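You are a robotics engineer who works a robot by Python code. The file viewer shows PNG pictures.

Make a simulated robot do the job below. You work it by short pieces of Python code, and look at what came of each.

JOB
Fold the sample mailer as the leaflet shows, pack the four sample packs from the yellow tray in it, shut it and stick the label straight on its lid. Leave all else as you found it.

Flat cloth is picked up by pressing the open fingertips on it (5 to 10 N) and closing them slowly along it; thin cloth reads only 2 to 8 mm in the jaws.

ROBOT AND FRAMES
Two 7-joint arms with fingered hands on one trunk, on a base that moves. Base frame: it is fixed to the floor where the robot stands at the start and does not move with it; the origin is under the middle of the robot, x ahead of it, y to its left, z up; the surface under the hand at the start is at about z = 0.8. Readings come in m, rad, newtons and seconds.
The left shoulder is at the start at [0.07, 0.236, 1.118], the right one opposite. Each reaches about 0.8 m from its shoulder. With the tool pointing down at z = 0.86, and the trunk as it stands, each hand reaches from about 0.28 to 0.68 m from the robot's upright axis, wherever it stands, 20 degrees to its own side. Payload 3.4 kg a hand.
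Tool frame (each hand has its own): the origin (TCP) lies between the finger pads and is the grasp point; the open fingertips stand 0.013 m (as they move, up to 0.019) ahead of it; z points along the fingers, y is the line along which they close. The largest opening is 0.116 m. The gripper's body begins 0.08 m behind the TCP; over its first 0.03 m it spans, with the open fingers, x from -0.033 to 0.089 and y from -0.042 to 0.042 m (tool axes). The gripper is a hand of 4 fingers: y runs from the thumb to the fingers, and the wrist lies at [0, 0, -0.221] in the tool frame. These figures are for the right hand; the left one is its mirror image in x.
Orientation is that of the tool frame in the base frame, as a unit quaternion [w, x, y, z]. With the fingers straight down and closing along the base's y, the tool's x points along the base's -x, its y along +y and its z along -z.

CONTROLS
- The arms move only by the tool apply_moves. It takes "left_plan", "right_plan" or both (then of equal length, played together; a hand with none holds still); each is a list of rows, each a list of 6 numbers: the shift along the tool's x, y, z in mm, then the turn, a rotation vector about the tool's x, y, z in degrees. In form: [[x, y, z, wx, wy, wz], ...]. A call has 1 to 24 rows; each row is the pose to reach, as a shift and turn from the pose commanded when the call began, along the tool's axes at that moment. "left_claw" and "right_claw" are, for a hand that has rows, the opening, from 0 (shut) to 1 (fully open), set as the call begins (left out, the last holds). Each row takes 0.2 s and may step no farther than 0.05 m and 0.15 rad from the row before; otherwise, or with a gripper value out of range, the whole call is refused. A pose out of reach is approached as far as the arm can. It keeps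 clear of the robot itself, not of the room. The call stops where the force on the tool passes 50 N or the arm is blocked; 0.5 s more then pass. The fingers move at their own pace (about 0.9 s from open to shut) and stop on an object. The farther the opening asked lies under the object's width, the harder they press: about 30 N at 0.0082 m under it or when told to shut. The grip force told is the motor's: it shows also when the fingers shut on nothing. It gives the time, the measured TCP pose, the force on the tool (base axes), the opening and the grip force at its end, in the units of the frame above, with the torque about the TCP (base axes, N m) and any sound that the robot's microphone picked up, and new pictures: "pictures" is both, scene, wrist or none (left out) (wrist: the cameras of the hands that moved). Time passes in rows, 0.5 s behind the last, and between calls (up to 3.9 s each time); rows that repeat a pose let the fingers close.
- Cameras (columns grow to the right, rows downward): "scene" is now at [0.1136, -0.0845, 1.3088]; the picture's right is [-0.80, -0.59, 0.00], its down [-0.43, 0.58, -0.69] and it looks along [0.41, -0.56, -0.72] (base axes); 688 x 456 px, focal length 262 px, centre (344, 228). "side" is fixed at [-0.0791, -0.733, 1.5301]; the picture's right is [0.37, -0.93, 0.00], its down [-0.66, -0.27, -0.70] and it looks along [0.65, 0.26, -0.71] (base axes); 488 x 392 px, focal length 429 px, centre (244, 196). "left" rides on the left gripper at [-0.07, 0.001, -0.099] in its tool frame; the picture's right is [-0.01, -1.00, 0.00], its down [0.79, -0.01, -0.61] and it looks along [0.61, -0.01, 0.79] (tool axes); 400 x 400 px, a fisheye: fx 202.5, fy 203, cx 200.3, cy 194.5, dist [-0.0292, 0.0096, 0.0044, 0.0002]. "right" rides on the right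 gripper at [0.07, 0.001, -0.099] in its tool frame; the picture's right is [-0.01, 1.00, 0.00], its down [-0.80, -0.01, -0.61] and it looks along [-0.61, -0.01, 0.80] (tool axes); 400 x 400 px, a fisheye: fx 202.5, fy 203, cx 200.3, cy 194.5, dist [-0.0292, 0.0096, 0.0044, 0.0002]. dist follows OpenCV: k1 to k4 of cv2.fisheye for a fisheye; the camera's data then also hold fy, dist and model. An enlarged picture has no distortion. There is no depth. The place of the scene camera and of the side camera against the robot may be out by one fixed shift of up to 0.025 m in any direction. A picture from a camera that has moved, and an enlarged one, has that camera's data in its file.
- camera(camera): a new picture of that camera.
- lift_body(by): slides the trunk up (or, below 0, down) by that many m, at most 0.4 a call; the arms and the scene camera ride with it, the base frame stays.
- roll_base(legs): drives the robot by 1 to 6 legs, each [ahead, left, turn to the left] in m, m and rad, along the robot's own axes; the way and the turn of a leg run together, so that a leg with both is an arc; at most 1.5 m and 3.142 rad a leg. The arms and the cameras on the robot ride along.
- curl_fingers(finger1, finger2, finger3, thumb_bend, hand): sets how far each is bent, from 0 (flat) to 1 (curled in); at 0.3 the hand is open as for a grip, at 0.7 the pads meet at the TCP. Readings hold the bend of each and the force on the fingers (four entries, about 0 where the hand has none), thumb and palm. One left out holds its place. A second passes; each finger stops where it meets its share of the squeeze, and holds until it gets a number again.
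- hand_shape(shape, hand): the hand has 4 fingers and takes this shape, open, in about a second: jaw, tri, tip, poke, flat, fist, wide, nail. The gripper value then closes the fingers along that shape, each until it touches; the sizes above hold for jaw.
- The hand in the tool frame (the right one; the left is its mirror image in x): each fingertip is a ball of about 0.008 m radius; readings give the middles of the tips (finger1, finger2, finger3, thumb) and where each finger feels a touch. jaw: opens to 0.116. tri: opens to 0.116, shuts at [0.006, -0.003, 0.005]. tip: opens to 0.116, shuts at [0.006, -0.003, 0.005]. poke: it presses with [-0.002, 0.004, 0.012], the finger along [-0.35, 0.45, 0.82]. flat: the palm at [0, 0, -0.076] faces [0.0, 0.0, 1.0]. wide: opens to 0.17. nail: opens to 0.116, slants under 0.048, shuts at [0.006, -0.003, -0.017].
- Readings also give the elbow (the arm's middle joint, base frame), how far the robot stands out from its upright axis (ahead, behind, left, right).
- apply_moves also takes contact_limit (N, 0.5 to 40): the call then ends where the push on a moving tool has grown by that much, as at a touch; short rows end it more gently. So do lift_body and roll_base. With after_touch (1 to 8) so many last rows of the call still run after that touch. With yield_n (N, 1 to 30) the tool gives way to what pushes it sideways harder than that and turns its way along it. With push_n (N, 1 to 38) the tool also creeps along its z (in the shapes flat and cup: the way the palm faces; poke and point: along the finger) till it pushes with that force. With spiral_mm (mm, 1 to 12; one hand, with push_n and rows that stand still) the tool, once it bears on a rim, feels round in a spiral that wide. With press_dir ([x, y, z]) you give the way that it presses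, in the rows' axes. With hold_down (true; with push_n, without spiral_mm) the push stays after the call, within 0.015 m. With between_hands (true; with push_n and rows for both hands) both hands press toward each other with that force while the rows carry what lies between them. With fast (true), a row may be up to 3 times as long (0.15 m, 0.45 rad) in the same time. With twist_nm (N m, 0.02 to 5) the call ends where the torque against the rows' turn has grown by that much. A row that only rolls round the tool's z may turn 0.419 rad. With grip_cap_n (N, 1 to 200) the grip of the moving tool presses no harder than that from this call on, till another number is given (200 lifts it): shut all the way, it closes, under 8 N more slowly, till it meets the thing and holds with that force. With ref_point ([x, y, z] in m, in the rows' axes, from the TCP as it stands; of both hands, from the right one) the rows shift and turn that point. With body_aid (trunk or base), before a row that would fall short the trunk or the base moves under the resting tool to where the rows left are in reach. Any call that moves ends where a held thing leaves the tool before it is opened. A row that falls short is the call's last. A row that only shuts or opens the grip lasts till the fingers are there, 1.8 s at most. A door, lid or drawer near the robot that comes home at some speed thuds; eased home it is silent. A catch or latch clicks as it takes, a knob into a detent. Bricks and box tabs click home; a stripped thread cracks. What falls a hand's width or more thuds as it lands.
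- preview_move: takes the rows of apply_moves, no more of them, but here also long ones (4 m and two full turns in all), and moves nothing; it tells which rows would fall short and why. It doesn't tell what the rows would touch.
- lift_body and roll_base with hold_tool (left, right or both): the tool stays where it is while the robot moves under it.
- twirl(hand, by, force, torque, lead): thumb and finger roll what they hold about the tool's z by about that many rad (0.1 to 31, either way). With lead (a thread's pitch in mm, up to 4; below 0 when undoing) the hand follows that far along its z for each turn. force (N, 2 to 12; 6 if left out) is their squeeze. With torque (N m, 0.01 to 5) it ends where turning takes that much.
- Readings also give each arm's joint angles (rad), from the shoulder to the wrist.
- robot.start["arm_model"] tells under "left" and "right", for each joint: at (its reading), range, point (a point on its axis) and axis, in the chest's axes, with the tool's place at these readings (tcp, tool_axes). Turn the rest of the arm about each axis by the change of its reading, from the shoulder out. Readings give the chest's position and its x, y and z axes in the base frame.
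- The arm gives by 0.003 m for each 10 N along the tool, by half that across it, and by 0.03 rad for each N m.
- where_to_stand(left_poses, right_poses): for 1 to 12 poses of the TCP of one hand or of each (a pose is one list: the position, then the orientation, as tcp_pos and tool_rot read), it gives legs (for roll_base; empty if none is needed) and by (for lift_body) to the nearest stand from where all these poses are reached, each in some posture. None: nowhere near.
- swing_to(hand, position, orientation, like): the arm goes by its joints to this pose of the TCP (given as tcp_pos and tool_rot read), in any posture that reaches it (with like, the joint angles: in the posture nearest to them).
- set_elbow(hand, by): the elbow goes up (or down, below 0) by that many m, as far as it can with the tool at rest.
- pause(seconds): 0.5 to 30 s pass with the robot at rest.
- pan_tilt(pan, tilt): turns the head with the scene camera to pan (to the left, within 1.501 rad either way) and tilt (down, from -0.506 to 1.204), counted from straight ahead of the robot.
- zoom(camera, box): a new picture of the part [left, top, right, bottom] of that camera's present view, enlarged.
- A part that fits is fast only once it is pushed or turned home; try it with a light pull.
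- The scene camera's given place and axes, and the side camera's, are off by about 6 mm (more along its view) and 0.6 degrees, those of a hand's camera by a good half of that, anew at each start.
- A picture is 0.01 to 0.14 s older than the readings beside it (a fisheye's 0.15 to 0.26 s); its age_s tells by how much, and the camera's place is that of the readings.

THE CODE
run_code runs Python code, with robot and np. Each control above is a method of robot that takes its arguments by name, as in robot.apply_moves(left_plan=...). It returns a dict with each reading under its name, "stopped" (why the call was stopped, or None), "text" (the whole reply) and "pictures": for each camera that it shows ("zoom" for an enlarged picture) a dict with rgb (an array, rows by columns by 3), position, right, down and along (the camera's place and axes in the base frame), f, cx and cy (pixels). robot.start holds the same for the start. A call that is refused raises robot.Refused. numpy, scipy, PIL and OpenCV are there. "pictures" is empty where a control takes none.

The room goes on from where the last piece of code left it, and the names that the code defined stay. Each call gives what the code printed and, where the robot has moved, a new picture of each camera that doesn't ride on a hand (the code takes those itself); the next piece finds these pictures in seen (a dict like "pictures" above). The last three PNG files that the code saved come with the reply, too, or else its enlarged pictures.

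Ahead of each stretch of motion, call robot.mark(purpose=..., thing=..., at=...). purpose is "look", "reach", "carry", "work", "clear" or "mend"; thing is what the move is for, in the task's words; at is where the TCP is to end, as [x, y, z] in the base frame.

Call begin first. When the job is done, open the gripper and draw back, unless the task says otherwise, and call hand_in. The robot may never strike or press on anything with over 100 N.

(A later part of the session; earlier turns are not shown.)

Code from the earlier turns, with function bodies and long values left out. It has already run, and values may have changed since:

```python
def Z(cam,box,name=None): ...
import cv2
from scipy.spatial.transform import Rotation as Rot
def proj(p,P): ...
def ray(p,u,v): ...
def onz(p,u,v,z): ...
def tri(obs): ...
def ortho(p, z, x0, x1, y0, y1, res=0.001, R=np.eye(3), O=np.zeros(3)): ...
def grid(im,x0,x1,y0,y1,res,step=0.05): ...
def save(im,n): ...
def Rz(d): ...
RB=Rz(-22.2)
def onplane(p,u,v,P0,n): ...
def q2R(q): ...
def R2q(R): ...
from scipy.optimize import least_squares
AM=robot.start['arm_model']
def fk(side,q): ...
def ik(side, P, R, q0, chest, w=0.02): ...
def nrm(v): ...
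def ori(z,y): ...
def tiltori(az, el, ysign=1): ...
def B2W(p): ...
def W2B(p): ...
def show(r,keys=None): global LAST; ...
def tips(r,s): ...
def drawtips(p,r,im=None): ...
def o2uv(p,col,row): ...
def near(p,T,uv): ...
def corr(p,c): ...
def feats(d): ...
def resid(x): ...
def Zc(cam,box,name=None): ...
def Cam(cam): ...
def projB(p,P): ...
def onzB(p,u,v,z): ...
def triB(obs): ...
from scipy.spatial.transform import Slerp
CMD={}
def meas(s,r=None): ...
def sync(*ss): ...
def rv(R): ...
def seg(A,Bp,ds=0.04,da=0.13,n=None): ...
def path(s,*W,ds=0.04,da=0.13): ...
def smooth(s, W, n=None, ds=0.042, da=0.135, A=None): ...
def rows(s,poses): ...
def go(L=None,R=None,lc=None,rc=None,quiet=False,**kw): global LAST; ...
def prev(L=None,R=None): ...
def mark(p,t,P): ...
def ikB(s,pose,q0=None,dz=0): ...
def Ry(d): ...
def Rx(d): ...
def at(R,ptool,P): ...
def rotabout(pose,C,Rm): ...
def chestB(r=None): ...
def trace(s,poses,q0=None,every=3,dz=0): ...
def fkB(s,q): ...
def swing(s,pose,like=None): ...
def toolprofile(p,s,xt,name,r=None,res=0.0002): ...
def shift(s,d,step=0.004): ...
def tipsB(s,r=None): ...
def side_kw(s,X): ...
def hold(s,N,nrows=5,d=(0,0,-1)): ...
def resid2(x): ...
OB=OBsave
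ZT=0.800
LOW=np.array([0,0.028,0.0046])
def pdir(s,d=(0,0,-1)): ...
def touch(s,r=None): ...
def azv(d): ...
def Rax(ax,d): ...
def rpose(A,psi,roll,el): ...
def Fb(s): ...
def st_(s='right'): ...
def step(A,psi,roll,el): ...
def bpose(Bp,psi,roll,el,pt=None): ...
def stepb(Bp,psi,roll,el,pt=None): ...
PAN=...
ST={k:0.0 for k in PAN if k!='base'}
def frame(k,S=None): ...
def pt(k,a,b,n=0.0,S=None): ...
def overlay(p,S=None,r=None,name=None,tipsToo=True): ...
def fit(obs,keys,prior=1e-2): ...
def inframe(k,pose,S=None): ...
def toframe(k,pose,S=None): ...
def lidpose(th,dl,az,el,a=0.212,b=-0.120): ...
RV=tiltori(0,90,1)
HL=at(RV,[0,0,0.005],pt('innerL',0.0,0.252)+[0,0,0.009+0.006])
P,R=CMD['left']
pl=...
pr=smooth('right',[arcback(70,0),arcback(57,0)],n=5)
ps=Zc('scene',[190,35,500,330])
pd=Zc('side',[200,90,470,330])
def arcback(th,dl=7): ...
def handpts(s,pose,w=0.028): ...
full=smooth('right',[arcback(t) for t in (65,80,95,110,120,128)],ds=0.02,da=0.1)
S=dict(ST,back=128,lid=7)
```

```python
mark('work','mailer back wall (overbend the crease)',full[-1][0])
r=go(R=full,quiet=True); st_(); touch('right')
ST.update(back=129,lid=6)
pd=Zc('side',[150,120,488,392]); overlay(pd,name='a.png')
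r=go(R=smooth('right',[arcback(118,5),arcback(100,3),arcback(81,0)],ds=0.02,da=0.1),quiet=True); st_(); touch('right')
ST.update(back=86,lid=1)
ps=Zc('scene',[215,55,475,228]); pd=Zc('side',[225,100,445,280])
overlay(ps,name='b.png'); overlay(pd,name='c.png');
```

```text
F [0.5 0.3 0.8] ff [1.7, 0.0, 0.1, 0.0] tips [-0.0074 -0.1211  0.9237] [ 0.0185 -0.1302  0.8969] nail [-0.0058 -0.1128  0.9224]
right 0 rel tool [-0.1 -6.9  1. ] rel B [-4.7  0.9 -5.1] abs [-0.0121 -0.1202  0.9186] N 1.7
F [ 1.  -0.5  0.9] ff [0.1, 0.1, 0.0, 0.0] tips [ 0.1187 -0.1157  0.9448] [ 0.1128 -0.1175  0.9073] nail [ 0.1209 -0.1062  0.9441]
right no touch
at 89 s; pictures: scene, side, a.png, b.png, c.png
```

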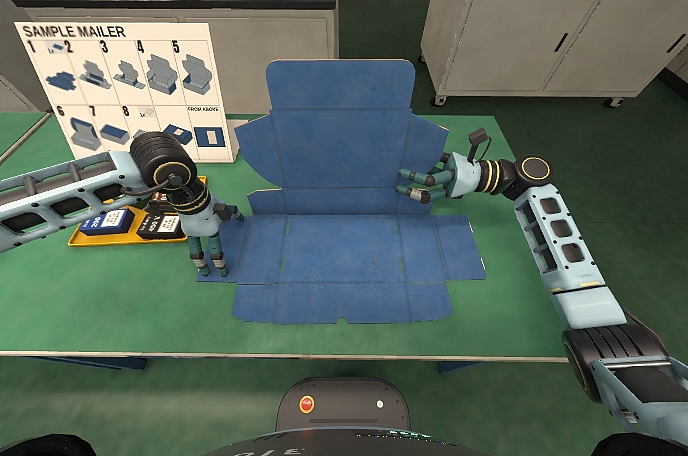

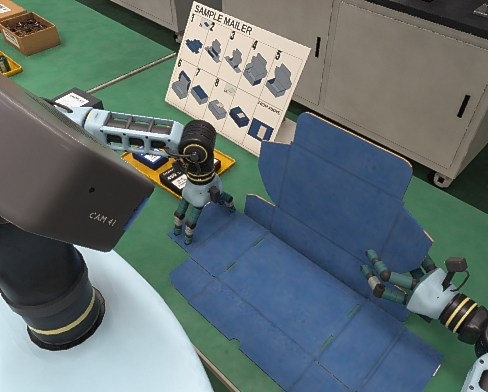

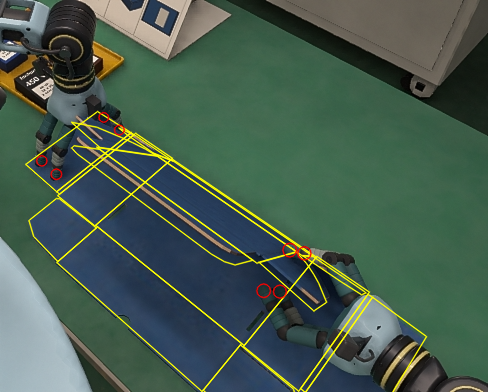

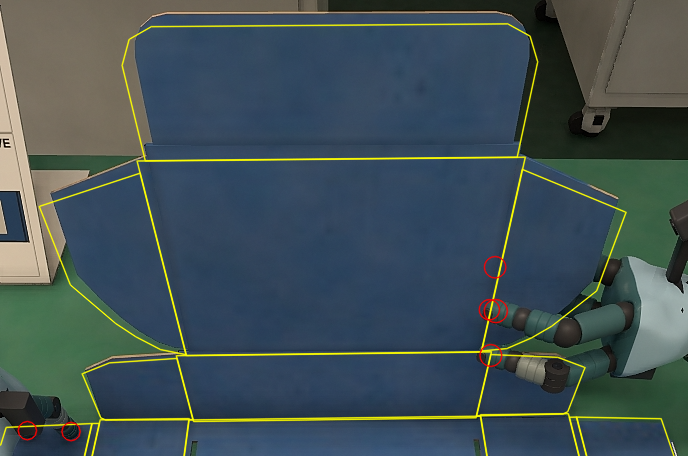

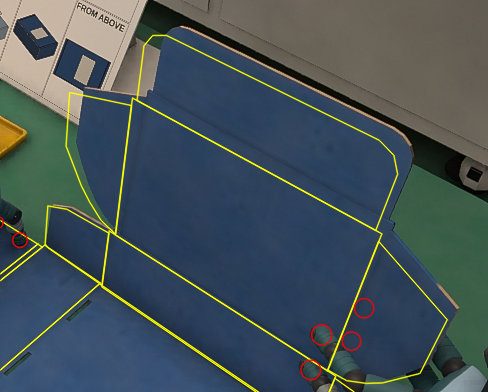

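```python
ST.update(back=82,lid=0,dustR=10,dustL=0)
L1,L2=0.047,0.0465
def finger_joints(tip):
    sg=np.sign(tip[1]) if abs(tip[1])>1e-4 else 1
    return None
def spheres(s,pose,claw,tipsT=None):
    g=1 if s=='right' else -1; out=[]
    w=0.008+0.058*claw
    for i,(sx,sy) in enumerate(((1,1),(-1,1),(-1,-1),(1,-1))):
        m=np.array([0.028,-0.078]); t=np.array([w,0.005]) if tipsT is None else np.array([sy*tipsT[i][1],tipsT[i][2]])
        d=t-m; D=np.linalg.norm(d); D=min(D,L1+L2-1e-5); al=np.arccos((L1*L1+D*D-L2*L2)/(2*L1*D)); an=np.arctan2(d[0],d[1])+al
        p=m+L1*np.array([np.sin(an),np.cos(an)])
        for nm,q,r_ in (('tip',t,.0085),('dip',t+(p-t)*.33,.008),('mid',t+(p-t)*.66,.009),('pip',p,.0105),('prox',p+(m-p)*.33,.0105),('prox',p+(m-p)*.66,.0105),('mcp',m,.011)):
            out.append((nm+str(i),[g*sx*0.019,sy*q[0],q[1]],r_))
    for sx in(1,-1):
        for sy in(1,0,-1):
            for z in(-0.092,-0.112): out.append(('palm',[sx*0.020,sy*0.029,z],0.014))
    for z in(-0.085,-0.105): out.append(('box',[-g*0.047,0,z],0.011))
    for x_,z in((0.045,-0.108),(0.06,-0.108),(0.075,-0.103),(0.075,-0.12)): out.append(('cam',[g*x_,0,z],0.016))
    for z in(-0.14,-0.165): out.append(('neck',[0,0,z],0.036))
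    out.append(('wrist',[0,0,-0.221],0.055)); out.append(('wrist',[0,0,-0.19],0.045))
    return [o[0] for o in out],np.array([o[1] for o in out])@pose[1].T+pose[0],np.array([o[2] for o in out])
def dpanel(k,X,S=None):
    R,t=frame(k,S); Q=(X-t)@R; poly=np.array(PAN[k][3]); E=np.roll(poly,-1,0)-poly
    d=Q[:,None,:2]-poly[None]; u=np.clip((d*E).sum(-1)/(E*E).sum(-1),0,1); de=np.linalg.norm(d-u[...,None]*E,axis=-1).min(1)
    cr=E[None,:,0]*d[...,1]-E[None,:,1]*d[...,0]; inside=(cr>=0).all(1)|(cr<=0).all(1)
    return np.hypot(np.where(inside,0,de),Q[:,2])-0.001
AEDGE=-0.216
def clear(s,pose,claw,S=None,skip=(),tipsT=None,n=3):
    nm,X,r_=spheres(s,pose,claw,tipsT); res=[]
    for k in PAN:
        if k in skip: continue
        d=dpanel(k,X,S)-r_; i=d.argmin(); res.append((round(d[i]*1000,1),k,nm[i]))
    if 'table' not in skip:
        dz=X[:,2]-ZT; da=AEDGE-X[:,0]; d=np.where(da>0,np.hypot(da,np.maximum(dz,0)),dz)-r_; i=d.argmin(); res.append((round(d[i]*1000,1),'table',nm[i]))
    return [(float(a),b,c) for a,b,c in sorted(res)[:n]]
def handgap(pl_,cl,pr_,cr):
    n1,X1,r1=spheres('left',pl_,cl); n2,X2,r2=spheres('right',pr_,cr)
    D=np.linalg.norm(X1[:,None]-X2[None],axis=-1)-r1[:,None]-r2[None]; i,j=np.unravel_index(D.argmin(),D.shape); return round(float(D[i,j])*1000,1),n1[i],n2[j]
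def checkpath(s,poses,claw,S=None,skip=(),every=1):
    for i,p in enumerate(poses):
        if i%every==0 or i==len(poses)-1: print(i,np.round(p[0],3),clear(s,p,claw if np.isscalar(claw) else claw[i],S,skip,n=2))
print(clear('right',meas('right'),0.35),clear('left',meas('left'),1))
sync('right'); P,R=CMD['right']
RH=inframe('base',(np.zeros(3),ori([0,0,-1],[0,1,0])))[1]
HR=at(RH,[0,0,0.005],pt('base',0.02,-0.035)+[0,0,0.009+0.005])
Rm=Slerp([0,1],Rot.from_matrix([R,RH]))
W=[(P+[0,-0.095,0.003],R),(np.array([0.035,-0.205,0.925]),Rm(0.2).as_matrix()),(np.array([0.0,-0.12,0.89]),Rm(0.65).as_matrix()),(HR[0]+[-0.003,-0.005,0.02],RH),HR]
pr=smooth('right',W,ds=0.035); print(len(pr))
checkpath('right',pr,[0.35]*4+[1]*30); trace('right',pr,every=4); r=prev(R=pr)
```

```text
[(1.2, 'dustR', 'tip1'), (1.3, 'lid', 'tip1'), (20.5, 'back', 'tip1')] [(-1.5, 'innerL', 'tip1'), (0.5, 'table', 'tip1'), (6.0, 'spineL', 'tip2')]
21
0 [ 0.088 -0.165  0.932] [(8.5, 'dustR', 'tip1'), (27.5, 'earBR', 'tip1')]
1 [ 0.088 -0.201  0.933] [(17.4, 'dustR', 'tip0'), (35.2, 'earBR', 'tip1')]
2 [ 0.087 -0.212  0.933] [(25.1, 'dustR', 'tip0'), (40.3, 'earBR', 'tip1')]
3 [ 0.076 -0.211  0.932] [(15.4, 'dustR', 'tip0'), (38.2, 'earBR', 'tip1')]
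4 [ 0.056 -0.209  0.929] [(19.0, 'dustR', 'tip0'), (40.8, 'earBR', 'tip1')]
5 [ 0.039 -0.206  0.926] [(-1.0, 'dustR', 'tip0'), (33.4, 'earBR', 'tip1')]
6 [ 0.03  -0.202  0.923] [(-0.8, 'dustR', 'tip0'), (30.6, 'earBR', 'tip1')]
7 [ 0.024 -0.195  0.92 ] [(8.8, 'dustR', 'tip1'), (30.1, 'earBR', 'tip1')]
8 [ 0.017 -0.186  0.916] [(6.2, 'dustR', 'tip1'), (31.2, 'earBR', 'tip1')]
9 [ 0.012 -0.175  0.912] [(10.6, 'dustR', 'mid1'), (32.7, 'earBR', 'tip1')]
10 [ 0.007 -0.162  0.907] [(12.4, 'dustR', 'pip1'), (28.7, 'lid', 'tip1')]
11 [ 0.004 -0.149  0.902] [(20.9, 'dustR', 'pip1'), (31.7, 'lid', 'tip1')]
12 [ 0.001 -0.136  0.897] [(17.9, 'dustR', 'palm'), (33.0, 'lid', 'pip1')]
13 [ 0.    -0.123  0.891] [(19.1, 'dustR', 'box'), (35.7, 'lid', 'pip1')]
14 [ 0.    -0.11   0.886] [(17.8, 'dustR', 'wrist'), (39.0, 'lid', 'pip1')]
15 [ 0.002 -0.096  0.88 ] [(21.9, 'dustR', 'box'), (35.8, 'lid', 'box')]
16 [ 0.005 -0.081  0.874] [(25.4, 'tuck', 'wrist'), (25.8, 'dustR', 'box')]
17 [ 0.008 -0.067  0.867] [(26.8, 'lid', 'box'), (27.6, 'tuck', 'wrist')]
18 [ 0.012 -0.053  0.858] [(26.1, 'lid', 'box'), (34.6, 'base', 'tip2')]
19 [ 0.016 -0.041  0.846] [(25.7, 'lid', 'box'), (27.8, 'base', 'tip2')]
20 [ 0.021 -0.032  0.82 ] [(4.5, 'base', 'tip0'), (6.5, 'table', 'tip0')]
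0 [ 0.088 -0.165  0.932] [ 0.39  0.57 -0.14  1.4   2.09 -1.43  0.34] 0.0 0.0 elb [-0.24 -0.38  0.91]
4 [ 0.056 -0.209  0.929] [ 0.45  0.67 -0.15  1.35  2.08 -1.67  0.17] 0.0 0.0 elb [-0.23 -0.41  0.93]
8 [ 0.017 -0.186  0.916] [ 0.55  0.7  -0.28  1.5   1.9  -1.81 -0.03] 0.0 0.0 elb [-0.22 -0.41  0.95]
12 [ 0.001 -0.136  0.897] [ 0.71  0.62 -0.51  1.66  1.63 -1.87 -0.16] 0.0 0.0 elb [-0.19 -0.39  0.96]
16 [ 0.005 -0.081  0.874] [ 0.89  0.46 -0.8   1.72  1.32 -1.91 -0.3 ] 0.0 0.0 elb [-0.15 -0.34  0.97]
20 [ 0.021 -0.032  0.82 ] [ 0.98  0.29 -1.11  1.63  1.01 -1.83 -0.46] 0.0 0.0 elb [-0.13 -0.29  0.98]
every row is in reach
right fingertips at the last pose, as now bent (base frame): [[0.394, -0.645, 0.814], [0.43, -0.659, 0.814], [0.41, -0.711, 0.814], [0.374, -0.698, 0.813]]
at 89 s; pictures: scene, side
```

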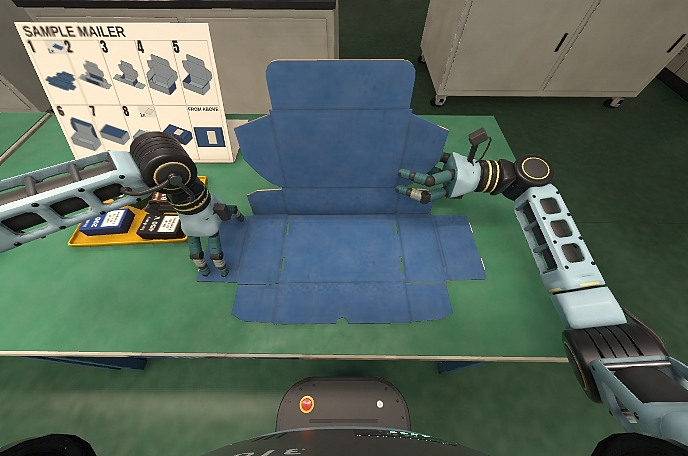

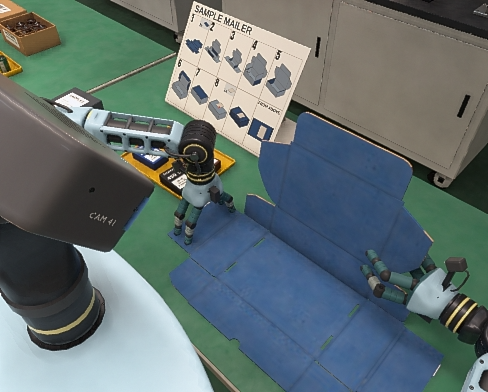

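```python
mark('reach','mailer base (hold it down)',HR[0])
r=go(R=pr[:9],quiet=True)
r=go(R=pr[9:],rc=1.0,quiet=True)
r=hold('right',9,6); print(np.round(tipsB('right'),4)); print(W2B(r['right_elbow']),r['right_joint angles'])
ps=Zc('scene',[190,35,500,330]); pd=Zc('side',[160,90,470,392])
overlay(ps,name='a.png'); overlay(pd,name='b.png');
```

```text
OFF right [ 0.      0.0034 -0.0036] [0.008 0.003 0.001]
OFF right [ 0.0044  0.002  -0.0045] [-0.004  0.003  0.   ]
t 96.3 stopped None
left P [-0.0061  0.2518  0.8126] z [ 0.  0. -1.] y [-1.    0.01 -0.  ] F [ 1.1  0.8 19.4] w 0.1146 g 0.0 ff [5.5, 6.4, 5.2, 0.0, 2.3, 0.1]
right P [ 0.0253 -0.0297  0.8133] z [ 0.01  0.   -1.  ] y [-0.03  1.    0.  ] F [-1.7 -1.  11.1] w 0.114 g 0.1 ff [1.8, 3.8, 3.5, 0.0, 1.3, 0.1]
  > right joints allow a turn about the tool's z of: [3.665, -2.618]
[[ 0.0048  0.0355  0.8092]
 [ 0.0418  0.0371  0.8083]
 [ 0.0458 -0.0947  0.8081]
 [ 0.0079 -0.0965  0.809 ]]
[-0.11813197 -0.29651866  0.9937    ] [1.063, 0.316, -1.222, 1.609, 1.084, -1.742, -0.419]
at 96 s; pictures: scene, side, a.png, b.png
```

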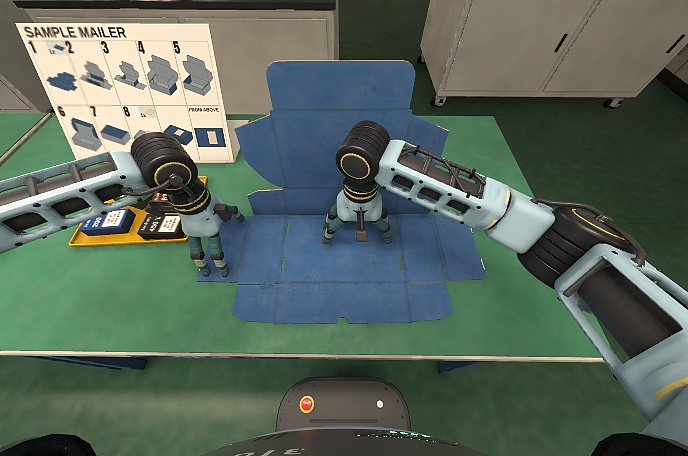

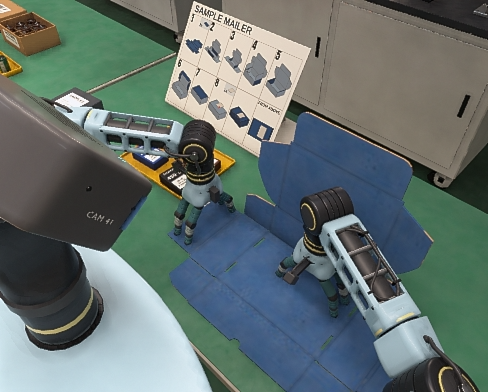

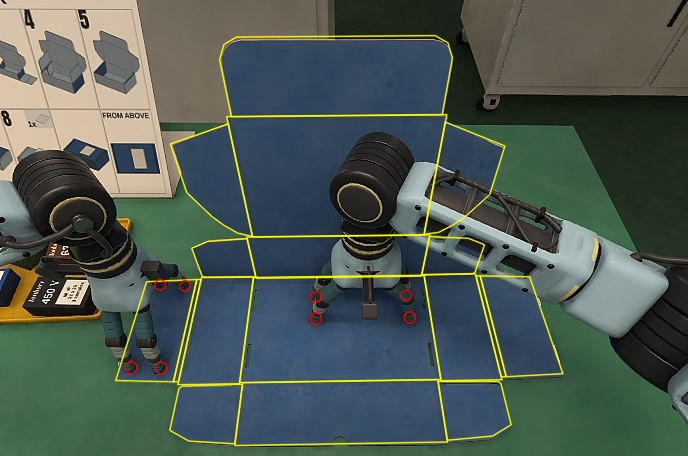

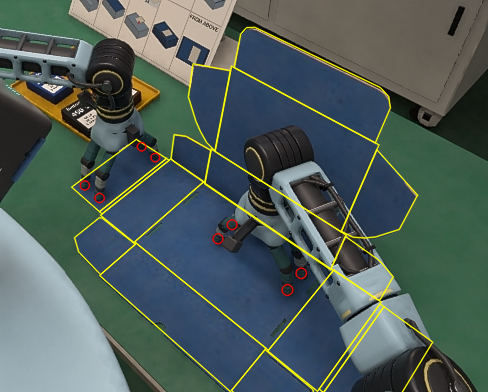

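```python
pe=Zc('scene',[40,300,640,400]); ext=(-0.26,-0.14,-0.36,0.36)
save(np.vstack([grid(ortho(pe,0.800,*ext,res=0.0006,R=RB,O=OB),*ext,0.0006,0.02),grid(ortho(Zc('side',[120,250,320,392]),0.800,*ext,res=0.0006,R=RB,O=OB),*ext,0.0006,0.02)]),'a.png')
def frontpose(th,S,el=40,az=0,b=0.072,r_=0.060):
    S=dict(S,front=th); C=pt('front',-0.0845-r_,b,-0.0095,S)
    return at(Rz(S['yaw'])@tiltori(az,el,1),LOW,C)
for sh_,el,az in ((0,50,0),(0,42,-25),(0.06,42,0)):
    S=dict(ST,a=ST['a']+sh_); ps_=[frontpose(t,S,el,az) for t in (-15,0,30,60,90,120,136)]
    print(sh_,el,az); trace('left',[ps_[0]]*3+ps_,q0=np.array([1.4,0.5,-1.7,2.2,-1.5,1.6,1.5]),every=3)
    r=prev(L=[(CMD['left'][0]+[0,0,0.04],CMD['left'][1]),(ps_[0][0]+[-0.04,0.05,0.05],ps_[0][1])]+ps_)
```

```text
0 50 0
0 [-0.124  0.071  0.798] [ 1.35  0.37 -2.12  2.46 -2.74  1.81  2.23] 0.001 0.02 elb [-0.11  0.31  1.05]
3 [-0.124  0.071  0.798] [ 1.35  0.38 -2.12  2.46 -2.75  1.82  2.22] 0.001 0.02 elb [-0.11  0.31  1.04]
6 [-0.106  0.071  0.87 ] [ 1.47  0.34 -1.85  2.46 -2.36  1.94  2.15] 0.007 0.13 elb [-0.1   0.3   1.08]
9 [-0.032  0.073  0.871] [ 1.53  0.59 -1.85  2.41 -2.48  1.62  1.91] 0.0 0.0 elb [-0.12  0.36  1.1 ]
left hand would fall short: row 2, 3, 4, 5, 6, 7, 8 (row 2: joint 4 at its end (1 is at the shoulder); short by 0.119 m and 0.401 rad; another posture of the arm reaches the last pose; with body_aid the robot looks for a place from which the rows are in reach)
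left fingertips at the last pose, as now bent (base frame): [[0.351, -0.526, 0.817], [0.338, -0.562, 0.817], [0.433, -0.597, 0.902], [0.445, -0.563, 0.902]]
0 42 -25
0 [-0.128  0.064  0.8  ] [ 1.67 -0.07 -2.52  2.46 -2.81  1.74  2.52] 0.012 0.19 elb [-0.09  0.2   1.12]
3 [-0.128  0.064  0.8  ] [ 1.67 -0.07 -2.52  2.46 -2.81  1.74  2.52] 0.012 0.19 elb [-0.09  0.2   1.12]
6 [-0.111  0.065  0.872] [ 1.69  0.17 -2.04  2.46 -2.35  1.81  2.09] 0.02 0.38 elb [-0.09  0.26  1.14]
9 [-0.036  0.067  0.873] [ 1.72  0.73 -2.04  2.46 -2.56  1.21  1.6 ] 0.011 0.13 elb [-0.15  0.4   1.14]
left hand would fall short: row 2, 3, 4, 5, 6, 7, 8, 9 (row 2: joint 4 at its end (1 is at the shoulder); short by 0.133 m and 0.576 rad; the last pose is in reach with the trunk moved by 0.05 m; with body_aid the robot looks for a place from which the rows are in reach)
left fingertips at the last pose, as now bent (base frame): [[0.368, -0.523, 0.813], [0.341, -0.55, 0.813], [0.402, -0.613, 0.911], [0.428, -0.586, 0.912]]
0.06 42 0
0 [-0.067  0.071  0.8  ] [ 1.49  0.36 -2.22  2.37 -2.81  1.7   2.26] 0.0 0.0 elb [-0.1   0.31  1.08]
3 [-0.067  0.071  0.8  ] [ 1.49  0.36 -2.23  2.37 -2.81  1.7   2.27] 0.0 0.0 elb [-0.1   0.31  1.08]
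6 [-0.05   0.071  0.872] [ 1.63  0.44 -2.03  2.46 -2.59  1.72  2.14] 0.001 0.02 elb [-0.11  0.33  1.12]
9 [0.025 0.073 0.873] [ 1.67  0.53 -2.02  2.28 -2.58  1.48  1.97] 0.0 0.0 elb [-0.12  0.35  1.13]
left hand would fall short: row 2, 3, 4, 5, 6 (row 2: joint 4 at its end (1 is at the shoulder); short by 0.088 m and 0.436 rad; another posture of the arm reaches the last pose; with body_aid the robot looks for a place from which the rows are in reach)
left fingertips at the last pose, as now bent (base frame): [[0.41, -0.55, 0.813], [0.397, -0.586, 0.813], [0.48, -0.617, 0.911], [0.492, -0.582, 0.912]]
at 96 s; pictures: scene, side, a.png
```

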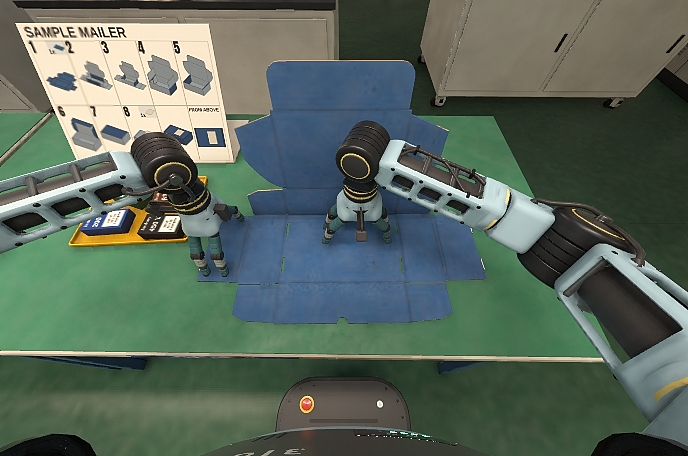

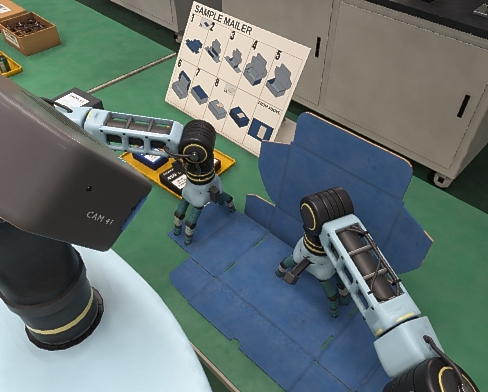

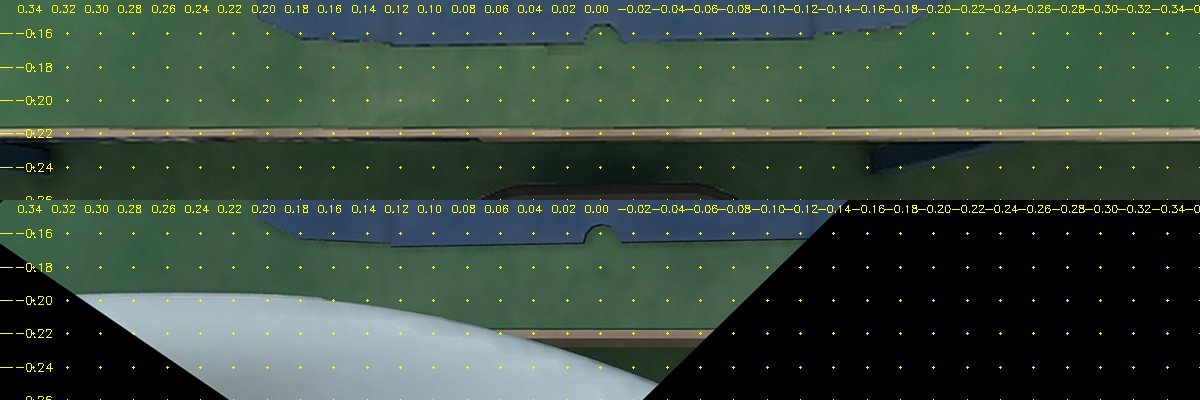

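```python
AEDGE=-0.219
for dz in (0.10,0.16):
  for el in (35,48):
    S=dict(ST); ps_=[frontpose(t,S,el,0) for t in (-15,0,30,60,90,120,136)]
    print(dz,el); trace('left',[ps_[0]]*3+ps_,q0=np.array([0.6,0.5,-1.0,2.0,-2.0,1.4,1.0]),every=3,dz=dz)
  print('hold'); trace('right',[meas('right')]*2,dz=dz)
  print('side'); trace('right',[at(tiltori(90,40,1),LOW,[-0.087,-0.275,0.785])]*3,q0=np.array([0.63,1.21,-0.8,1.72,1.73,-1.31,1.9]),dz=dz)
```

```text
0.1 35
0 [-0.13   0.07   0.802] [ 1.26 -0.05 -2.52  2.09 -2.81  1.86  2.65] 0.003 0.09 elb [-0.11  0.21  1.11]
3 [-0.13   0.07   0.802] [ 1.26 -0.05 -2.52  2.09 -2.81  1.86  2.65] 0.003 0.09 elb [-0.11  0.21  1.11]
6 [-0.113  0.071  0.874] [ 1.49 -0.   -2.47  2.33 -2.79  1.89  2.66] 0.0 0.0 elb [-0.09  0.22  1.17]
9 [-0.038  0.073  0.875] [ 1.63  0.11 -2.47  2.23 -2.8   1.63  2.56] 0.0 0.0 elb [-0.09  0.25  1.21]
0.1 48
0 [-0.124  0.071  0.798] [ 1.38  0.09 -2.49  2.19 -2.81  1.61  2.58] 0.0 0.0 elb [-0.1   0.24  1.14]
3 [-0.124  0.071  0.798] [ 1.38  0.08 -2.5   2.19 -2.81  1.61  2.59] 0.0 0.0 elb [-0.1   0.24  1.14]
6 [-0.107  0.071  0.87 ] [ 1.57  0.18 -2.36  2.38 -2.67  1.63  2.5 ] 0.0 0.0 elb [-0.09  0.27  1.2 ]
9 [-0.032  0.073  0.872] [ 1.68  0.28 -2.35  2.24 -2.64  1.39  2.34] 0.0 0.0 elb [-0.1   0.29  1.23]
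hold
0 [ 0.025 -0.03   0.813] [ 0.94  0.29 -1.33  1.44  0.97 -1.52 -0.5 ] 0.0 0.0 elb [-0.14 -0.29  1.06]
1 [ 0.025 -0.03   0.813] [ 0.94  0.29 -1.33  1.44  0.97 -1.52 -0.5 ] 0.0 0.0 elb [-0.14 -0.29  1.06]
side
0 [-0.087 -0.261  0.809] [ 0.11  1.31 -0.78  1.7   2.25 -0.93  1.29] 0.0 0.0 elb [-0.32 -0.5   1.13]
2 [-0.087 -0.261  0.809] [ 0.11  1.31 -0.78  1.7   2.25 -0.93  1.28] 0.0 0.0 elb [-0.32 -0.5   1.13]
0.16 35
0 [-0.13   0.07   0.802] [ 1.11 -0.05 -2.52  1.85 -2.81  1.75  2.59] 0.004 0.18 elb [-0.13  0.2   1.14]
3 [-0.13   0.07   0.802] [ 1.11 -0.05 -2.52  1.85 -2.81  1.75  2.59] 0.004 0.18 elb [-0.13  0.2   1.14]
6 [-0.113  0.071  0.874] [ 1.33 -0.03 -2.52  2.12 -2.81  1.82  2.65] 0.002 0.07 elb [-0.1   0.21  1.19]
9 [-0.038  0.073  0.875] [ 1.47  0.04 -2.52  2.03 -2.81  1.59  2.58] 0.001 0.06 elb [-0.09  0.23  1.23]
0.16 48
0 [-0.124  0.071  0.798] [ 1.23  0.04 -2.52  1.96 -2.81  1.53  2.55] 0.002 0.07 elb [-0.11  0.23  1.16]
3 [-0.124  0.071  0.798] [ 1.23  0.04 -2.52  1.96 -2.81  1.53  2.56] 0.002 0.07 elb [-0.11  0.23  1.16]
6 [-0.107  0.071  0.87 ] [ 1.45  0.1  -2.48  2.2  -2.78  1.56  2.56] 0.0 0.0 elb [-0.09  0.25  1.22]
9 [-0.032  0.073  0.872] [ 1.56  0.18 -2.46  2.07 -2.74  1.33  2.44] 0.0 0.0 elb [-0.09  0.27  1.25]
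hold
0 [ 0.025 -0.03   0.813] [ 0.87  0.24 -1.38  1.27  0.91 -1.38 -0.55] 0.0 0.0 elb [-0.14 -0.27  1.11]
1 [ 0.025 -0.03   0.813] [ 0.87  0.24 -1.38  1.27  0.91 -1.38 -0.55] 0.0 0.0 elb [-0.14 -0.27  1.11]
side
0 [-0.087 -0.261  0.809] [ 0.05  1.09 -0.69  1.48  2.1  -1.    1.22] 0.0 0.0 elb [-0.33 -0.47  1.14]
2 [-0.087 -0.261  0.809] [ 0.04  1.09 -0.69  1.48  2.11 -1.    1.22] 0.0 0.0 elb [-0.33 -0.47  1.14]
at 96 s; pictures: none, as the robot has not moved
```

```python
rng=np.random.default_rng(0)
RG=np.array(AM['left']['range'])
def margin(q): return float(np.minimum(q-RG[:,0],RG[:,1]-q).min())
def ikfree(s,pose,q0,dz=0,dx=0,dy=0):
    # IK that also keeps away from joint limits
    c,A=chestB(); c=c+[dx,dy,dz]; P=A.T@(pose[0]-c); R=A.T@pose[1]
    def f(q):
        p,r,_=fk(s,q); m=np.minimum(q-RG[:,0],RG[:,1]-q)
        return np.r_[(p-P)*20,2*cv2.Rodrigues(r@R.T)[0].ravel(),0.05*np.maximum(0,0.6-m),0.003*(q-q0)]
    so=least_squares(f,np.clip(q0,RG[:,0]+.02,RG[:,1]-.02),bounds=(RG[:,0]+.01,RG[:,1]-.01),max_nfev=60)
    return so.x,np.linalg.norm(so.fun[:6]),A@fk(s,so.x)[2][3]+c
def families(s,pose,n=10,**k):
    out=[]
    for i in range(n):
        q0=np.array([rng.uniform(-0.5,1.6),rng.uniform(0.2,1.4),rng.uniform(-1.6,0),rng.uniform(1,2.2),rng.uniform(-2.2,2.2),rng.uniform(-1.3,1.3),rng.uniform(-2.4,2.4)])
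        q,e,el=ikfree(s,pose,q0,**k)
        if e<0.02 and not any(np.abs(q-o[0]).max()<0.5 for o in out): out.append((q,el))
    return sorted(out,key=lambda o:-margin(o[0]))
for dx,dz in ((0,0.12),(-0.06,0.08),(-0.10,0.0),(-0.10,0.08)):
    print('dx',dx,'dz',dz)
    for th in (70,):
        for q,el in families('left',frontpose(th,ST,42,0),dx=dx,dz=dz)[:3]: print('  ',np.round(q,2),round(margin(q),2),np.round(el,2))
```

```text
dx 0 dz 0.12
   [-0.19  0.49 -1.05  2.31  2.45  1.42  1.11] 0.2 [-0.4   0.34  0.99]
   [-0.36  0.38 -0.92  2.31 -0.76 -1.31 -2.16] 0.2 [-0.44  0.31  0.99]
   [ 1.52  0.1  -2.43  2.31 -2.77  1.71  2.57] 0.09 [-0.09  0.25  1.2 ]
dx -0.06 dz 0.08
   [-0.35  0.11 -0.72  2.31  2.49  1.29  0.63] 0.2 [-0.5   0.24  0.93]
   [ 0.12  0.49 -1.06  2.31 -0.41 -1.57 -2.05] 0.2 [-0.38  0.34  0.95]
   [ 1.73  0.21 -2.37  2.31 -2.66  1.51  2.45] 0.2 [-0.15  0.27  1.22]
dx -0.1 dz 0.0
   [ 1.74  0.49 -2.06  2.36 -2.55  1.53  2.06] 0.15 [-0.21  0.34  1.15]
   [ 0.07  0.16 -0.77  2.36 -0.42 -1.68 -2.49] 0.15 [-0.42  0.26  0.85]
dx -0.1 dz 0.08
   [-0.06  0.25 -0.78  2.22 -0.47 -1.41 -2.36] 0.3 [-0.46  0.28  0.93]
   [ 0.53  0.58 -1.28  2.22 -0.14 -1.59 -1.81] 0.3 [-0.34  0.36  0.99]
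   [-0.19  0.1  -0.67  2.22  2.59  1.32  0.62] 0.27 [-0.49  0.24  0.92]
at 96 s; pictures: none, as the robot has not moved
```

```python
def tracefree(s,poses,q0,every=1,**k):
    q=np.array(q0); m=9
    for i,p in enumerate(poses):
        q,e,el=ikfree(s,p,q,**k); m=min(m,margin(q))
        if i%every==0 or i==len(poses)-1: print('   ',i,np.round(q,2),round(e,3),round(margin(q),2),np.round(el,2))
    return q
for dx,dz,el,az in ((0,0.12,62,0),(0,0.12,62,15),(0,0.10,70,10),(-0.05,0.10,60,0)):
    print(dx,dz,el,az); tracefree('left',[frontpose(t,ST,el,az,0.08) for t in (-15,30,70,100,136)],[1.5,0.3,-2.2,2.2,-2.5,1.5,2.3],dx=dx,dz=dz)
```

```text
0 0.12 62 0
    0 [ 1.24  0.41 -2.26  2.15 -2.78  1.39  2.19] 0.001 0.08 [-0.13  0.32  1.14]
    1 [ 1.37  0.43 -2.24  2.29 -2.67  1.45  2.2 ] 0.001 0.19 [-0.12  0.33  1.17]
    2 [ 1.43  0.5  -2.14  2.32 -2.57  1.43  2.09] 0.001 0.19 [-0.12  0.35  1.19]
    3 [ 1.44  0.54 -2.08  2.26 -2.52  1.38  1.98] 0.001 0.25 [-0.12  0.36  1.19]
    4 [ 1.43  0.54 -2.06  2.14 -2.5   1.3   1.89] 0.001 0.36 [-0.12  0.36  1.19]
0 0.12 62 15
    0 [ 1.26  0.32 -2.26  2.1  -2.64  1.48  2.44] 0.001 0.23 [-0.12  0.3   1.14]
    1 [ 1.38  0.33 -2.22  2.24 -2.53  1.53  2.45] 0.001 0.27 [-0.11  0.3   1.17]
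    2 [ 1.48  0.38 -2.16  2.26 -2.42  1.5   2.37] 0.001 0.25 [-0.1   0.32  1.2 ]
    3 [ 1.48  0.43 -2.1   2.21 -2.4   1.47  2.26] 0.001 0.31 [-0.11  0.33  1.2 ]
    4 [ 1.43  0.46 -2.05  2.08 -2.41  1.41  2.14] 0.0 0.43 [-0.11  0.33  1.19]
0 0.1 70 10
    0 [ 1.24  0.48 -2.11  2.16 -2.55  1.39  2.16] 0.001 0.32 [-0.13  0.34  1.12]
    1 [ 1.37  0.5  -2.08  2.28 -2.43  1.45  2.18] 0.001 0.23 [-0.12  0.34  1.15]
    2 [ 1.45  0.54 -2.01  2.29 -2.3   1.44  2.09] 0.0 0.23 [-0.12  0.35  1.18]
    3 [ 1.47  0.56 -1.97  2.21 -2.25  1.4   1.99] 0.0 0.3 [-0.12  0.36  1.18]
    4 [ 1.46  0.55 -1.96  2.08 -2.23  1.33  1.9 ] 0.0 0.43 [-0.12  0.35  1.18]
-0.05 0.1 60 0
    0 [ 1.3   0.46 -2.19  2.12 -2.72  1.34  2.08] 0.001 0.14 [-0.17  0.34  1.13]
    1 [ 1.4   0.5  -2.14  2.25 -2.62  1.4   2.05] 0.001 0.24 [-0.17  0.35  1.16]
    2 [ 1.49  0.54 -2.07  2.25 -2.5   1.37  1.96] 0.001 0.27 [-0.17  0.35  1.18]
    3 [ 1.51  0.55 -2.04  2.17 -2.44  1.32  1.88] 0.001 0.34 [-0.17  0.36  1.19]
    4 [ 1.5   0.54 -2.03  2.04 -2.43  1.23  1.8 ] 0.0 0.44 [-0.17  0.35  1.19]
at 96 s; pictures: none, as the robot has not moved
```

```python
mark('clear','mailer side panel',meas('left')[0]+[0,0,0.12])
r=robot.lift_body(by=0.12,hold_tool='right'); show(r); sync()
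if Fb('right')[2]<6 or Fb('right')[2]>14: r=hold('right',9,4)
print(np.round(tipsB('right'),4))
```

```text
t 98.9 stopped None
left P [-0.0031  0.2535  0.9256] z [ 0.  0. -1.] y [-1.    0.01 -0.  ] F [-0.6 -0.4 -0.3] w 0.1157 g 0.0 ff [0.0, 0.0, 0.1, 0.0, 0.0, 0.1]
right P [ 0.025  -0.0299  0.8128] z [ 0.  0. -1.] y [-0.03  1.    0.  ] F [-0.9 -1.7 11.2] w 0.1151 g 0.0 ff [4.3, 1.2, 3.0, 0.0, 2.4, 0.0]
[[ 0.004   0.0359  0.8079]
 [ 0.0425  0.0359  0.8089]
 [ 0.0456 -0.0949  0.8077]
 [ 0.0087 -0.0957  0.8086]]
at 99 s; pictures: scene, side
```

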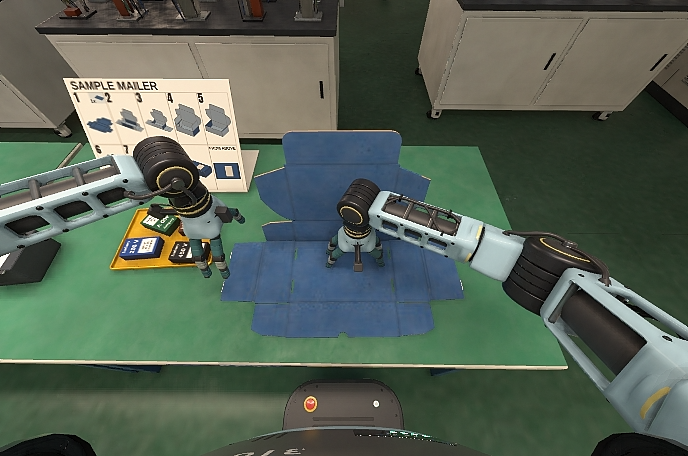

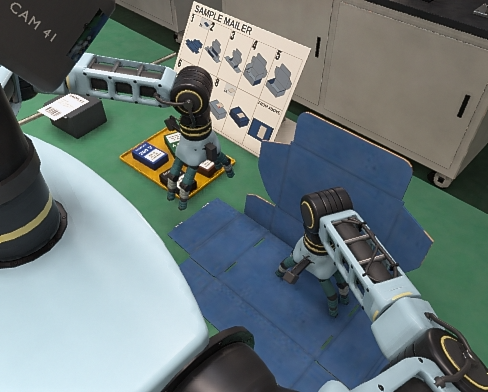

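```python
before=meas('right')
mark('carry','mailer blank (front over the table edge)',before[0]+[-0.171,-0.01,0])
r=robot.roll_base(legs=[[-0.171,0.0,-0.025]]); show(r); sync()
after=meas('right'); dR=after[1]@before[1].T; dy=np.degrees(np.arctan2(dR[1,0],dR[0,0]))
o=Rz(dy)@(np.array([ST['a'],ST['b'],0])-before[0])+after[0]; ST.update(a=o[0],b=o[1],yaw=ST['yaw']+dy); print(ST['a'],ST['b'],ST['yaw'],chestB()[0])
ps=Zc('scene',[205,120,485,350]); pd=Zc('side',[110,120,450,392])
overlay(ps,name='a.png'); overlay(pd,name='b.png'); save(ps['rgb'],'c.png')
```

```text
t 101.3 stopped None
left P [-0.1667  0.2417  0.9256] z [ 0.    0.01 -1.  ] y [-1.    0.04 -0.  ] F [-0.5 -0.2 -0.2] w 0.1157 g 0.0 ff [0.1, 0.1, 0.0, 0.1, 0.0, 0.1]
right P [-0.1447 -0.0426  0.8137] z [ 0.01  0.   -1.  ] y [0. 1. 0.] F [1.  0.7 8.5] w 0.1159 g 0.0 ff [2.6, 1.6, 2.0, 0.0, 1.9, 0.0]
-0.16904990957453886 -0.010037867607313532 -0.1898966152120598 [-0.59710632 -0.00573941  1.2351    ]
at 101 s; pictures: scene, side, a.png, b.png, c.png
```

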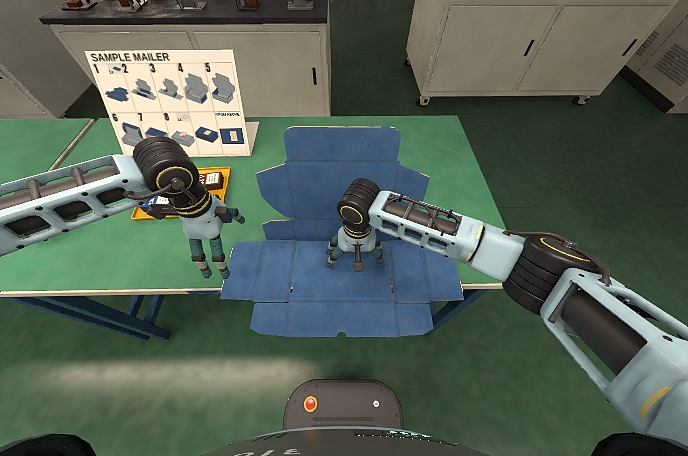

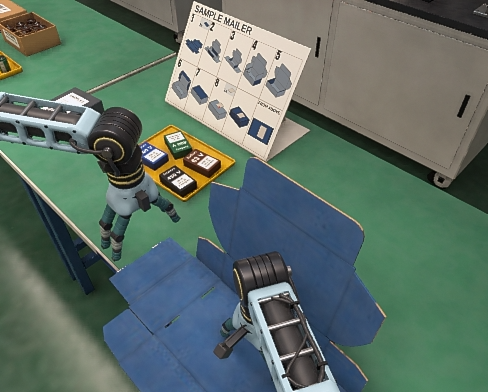

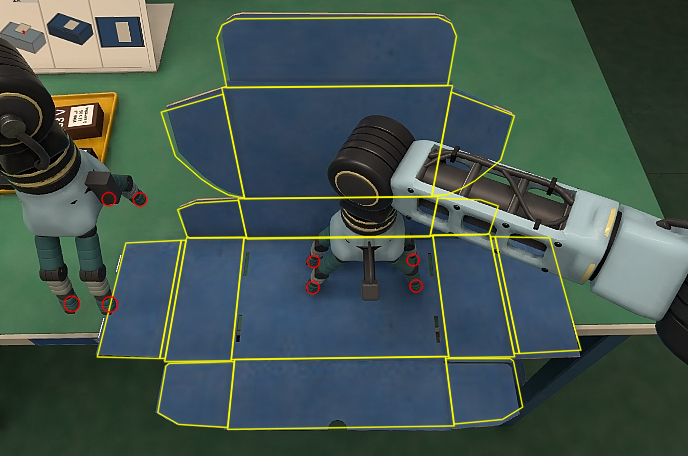

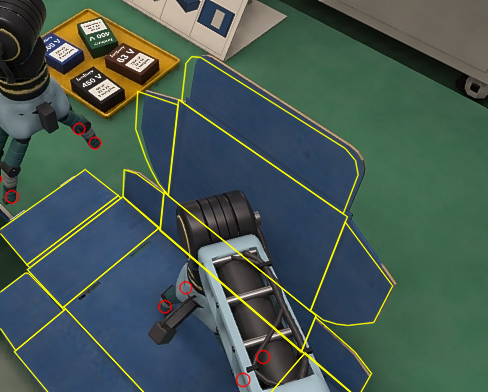

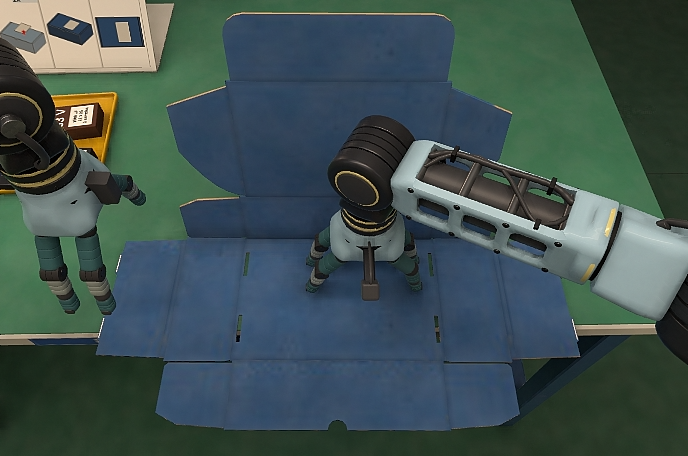

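```python
fit([(ps,'innerL',-.079,.2905,96,355),(ps,'innerR',-.079,-.2905,579,357),(ps,'innerL',.079,.2905,126,241),(ps,'front',-.163,.126,228,430),(ps,'front',-.163,-.126,451,429),(ps,'base',-.086,.127,233,361),(ps,'base',-.086,-.127,447,362),
(ps,'dustL',.30,.1875,166,107),(ps,'dustR',.30,-.1875,512,114),(ps,'lid',.33,.118,226,81),(ps,'lid',.33,-.118,452,81),(ps,'earBL',.146,.2065,180,208)],['a','b','yaw','back'])
def fpose(th): return frontpose(th,ST,60,12,0.082,0.060)
F0=fpose(-20); Fpre=(F0[0]+[-0.035,0.0,0.0],F0[1])
pl=smooth('left',[(np.array([-0.30,0.16,0.865]),Slerp([0,1],Rot.from_matrix([CMD['left'][1],F0[1]]))(0.7).as_matrix()),(Fpre[0]+[-0.005,0.005,0.015],F0[1]),(F0[0]+[-0.015,0,-0.002],F0[1]),fpose(-14)],ds=0.03)
checkpath('left',pl,0.35,every=1)
arcF=[fpose(t) for t in np.arange(-8,138,8)]
for t,p in zip(np.arange(-8,138,8),arcF): print(t,clear('left',p,0.35,dict(ST,front=max(t,0)),n=2),handgap(p,0.35,meas('right'),1))
r=prev(L=pl[::2]+arcF[::2])
```

```text
{'a': -0.1714, 'b': -0.0097, 'yaw': -1.1, 'back': 79.1} res mm [ 0.6  0.4  2.9 -1.8  1.2  1.  -3.7 -0.1  1.5  1.3 -0.9  0.2 -1.9 -0.8
 -1.2 -1.4  2.7 -1.4 -1.   0.3  0.8  0.7 -1.3 -0.8]
0 [-0.198  0.232  0.919] [(91.1, 'dustL', 'pip2'), (101.1, 'innerL', 'tip1')]
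1 [-0.226  0.22   0.91 ] [(90.7, 'sideL', 'tip1'), (90.8, 'spineL', 'tip1')]
2 [-0.251  0.206  0.9  ] [(78.9, 'earFL', 'tip1'), (81.8, 'sideL', 'tip1')]
3 [-0.272  0.191  0.889] [(66.0, 'earFL', 'tip1'), (77.0, 'sideL', 'tip1')]
4 [-0.289  0.175  0.876] [(52.2, 'earFL', 'tip1'), (61.4, 'front', 'tip1')]
5 [-0.301  0.158  0.863] [(37.8, 'earFL', 'tip1'), (40.8, 'front', 'tip1')]
6 [-0.312  0.135  0.848] [(21.1, 'front', 'tip1'), (21.9, 'earFL', 'tip1')]
7 [-0.32   0.109  0.83 ] [(4.2, 'front', 'tip1'), (10.9, 'earFL', 'tip0')]
8 [-0.325  0.088  0.812] [(3.7, 'front', 'tip1'), (11.6, 'earFL', 'tip3')]
9 [-0.315  0.08   0.793] [(-7.7, 'front', 'tip2'), (5.0, 'earFL', 'tip3')]
10 [-0.289  0.079  0.795] [(-5.4, 'front', 'tip2'), (-3.7, 'base', 'tip2')]
-8 [(-8.0, 'front', 'mid1'), (2.3, 'base', 'tip2')] (89.1, 'tip2', 'tip0')
0 [(-7.3, 'front', 'dip0'), (10.5, 'base', 'tip2')] (91.3, 'tip2', 'tip0')
8 [(-6.0, 'front', 'dip1'), (18.0, 'earFL', 'tip0')] (93.1, 'tip2', 'tip0')
16 [(-4.6, 'front', 'dip1'), (18.2, 'earFL', 'tip0')] (93.1, 'tip2', 'mid0')
24 [(-3.0, 'front', 'dip1'), (18.4, 'earFL', 'tip0')] (91.8, 'tip2', 'mid0')
32 [(-1.6, 'front', 'tip1'), (18.6, 'earFL', 'tip0')] (89.1, 'tip2', 'pip0')
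40 [(-2.1, 'front', 'tip1'), (18.8, 'earFL', 'tip0')] (85.8, 'tip2', 'pip0')
48 [(-2.6, 'front', 'tip1'), (19.0, 'earFL', 'tip0')] (82.3, 'tip2', 'pip0')
56 [(-2.9, 'front', 'tip1'), (19.1, 'earFL', 'tip0')] (78.4, 'tip2', 'pip0')
64 [(-3.3, 'front', 'tip1'), (19.2, 'earFL', 'tip0')] (74.2, 'tip2', 'pip0')
72 [(-3.5, 'front', 'tip1'), (19.3, 'earFL', 'tip0')] (69.8, 'tip2', 'pip0')
80 [(-3.7, 'front', 'tip1'), (19.3, 'earFL', 'tip0')] (65.2, 'tip2', 'pip0')
88 [(-3.9, 'front', 'tip1'), (19.3, 'earFL', 'tip0')] (60.6, 'tip2', 'pip0')
96 [(-3.9, 'front', 'tip1'), (19.3, 'earFL', 'tip0')] (55.9, 'tip2', 'pip0')
104 [(-3.9, 'front', 'tip1'), (19.2, 'earFL', 'tip0')] (51.3, 'tip2', 'pip0')
112 [(-3.8, 'front', 'tip1'), (19.1, 'earFL', 'tip0')] (46.9, 'tip2', 'pip0')
120 [(-3.6, 'front', 'tip1'), (18.9, 'earFL', 'tip0')] (42.8, 'tip2', 'pip0')
128 [(-3.4, 'front', 'tip1'), (18.8, 'earFL', 'tip0')] (39.2, 'tip2', 'pip0')
136 [(-3.1, 'front', 'tip1'), (18.6, 'earFL', 'tip0')] (36.3, 'tip2', 'pip0')
left hand would fall short: row 3 (row 3: joint 4 at its end (1 is at the shoulder); short by 0.005 m and 0.017 rad; another posture of the arm reaches the last pose; with body_aid the robot looks for a place from which the rows are in reach)
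left fingertips at the last pose, as now bent (base frame): [[0.187, -0.467, 0.831], [0.18, -0.504, 0.831], [0.292, -0.526, 0.897], [0.299, -0.49, 0.897]]
at 101 s; pictures: scene, side
```

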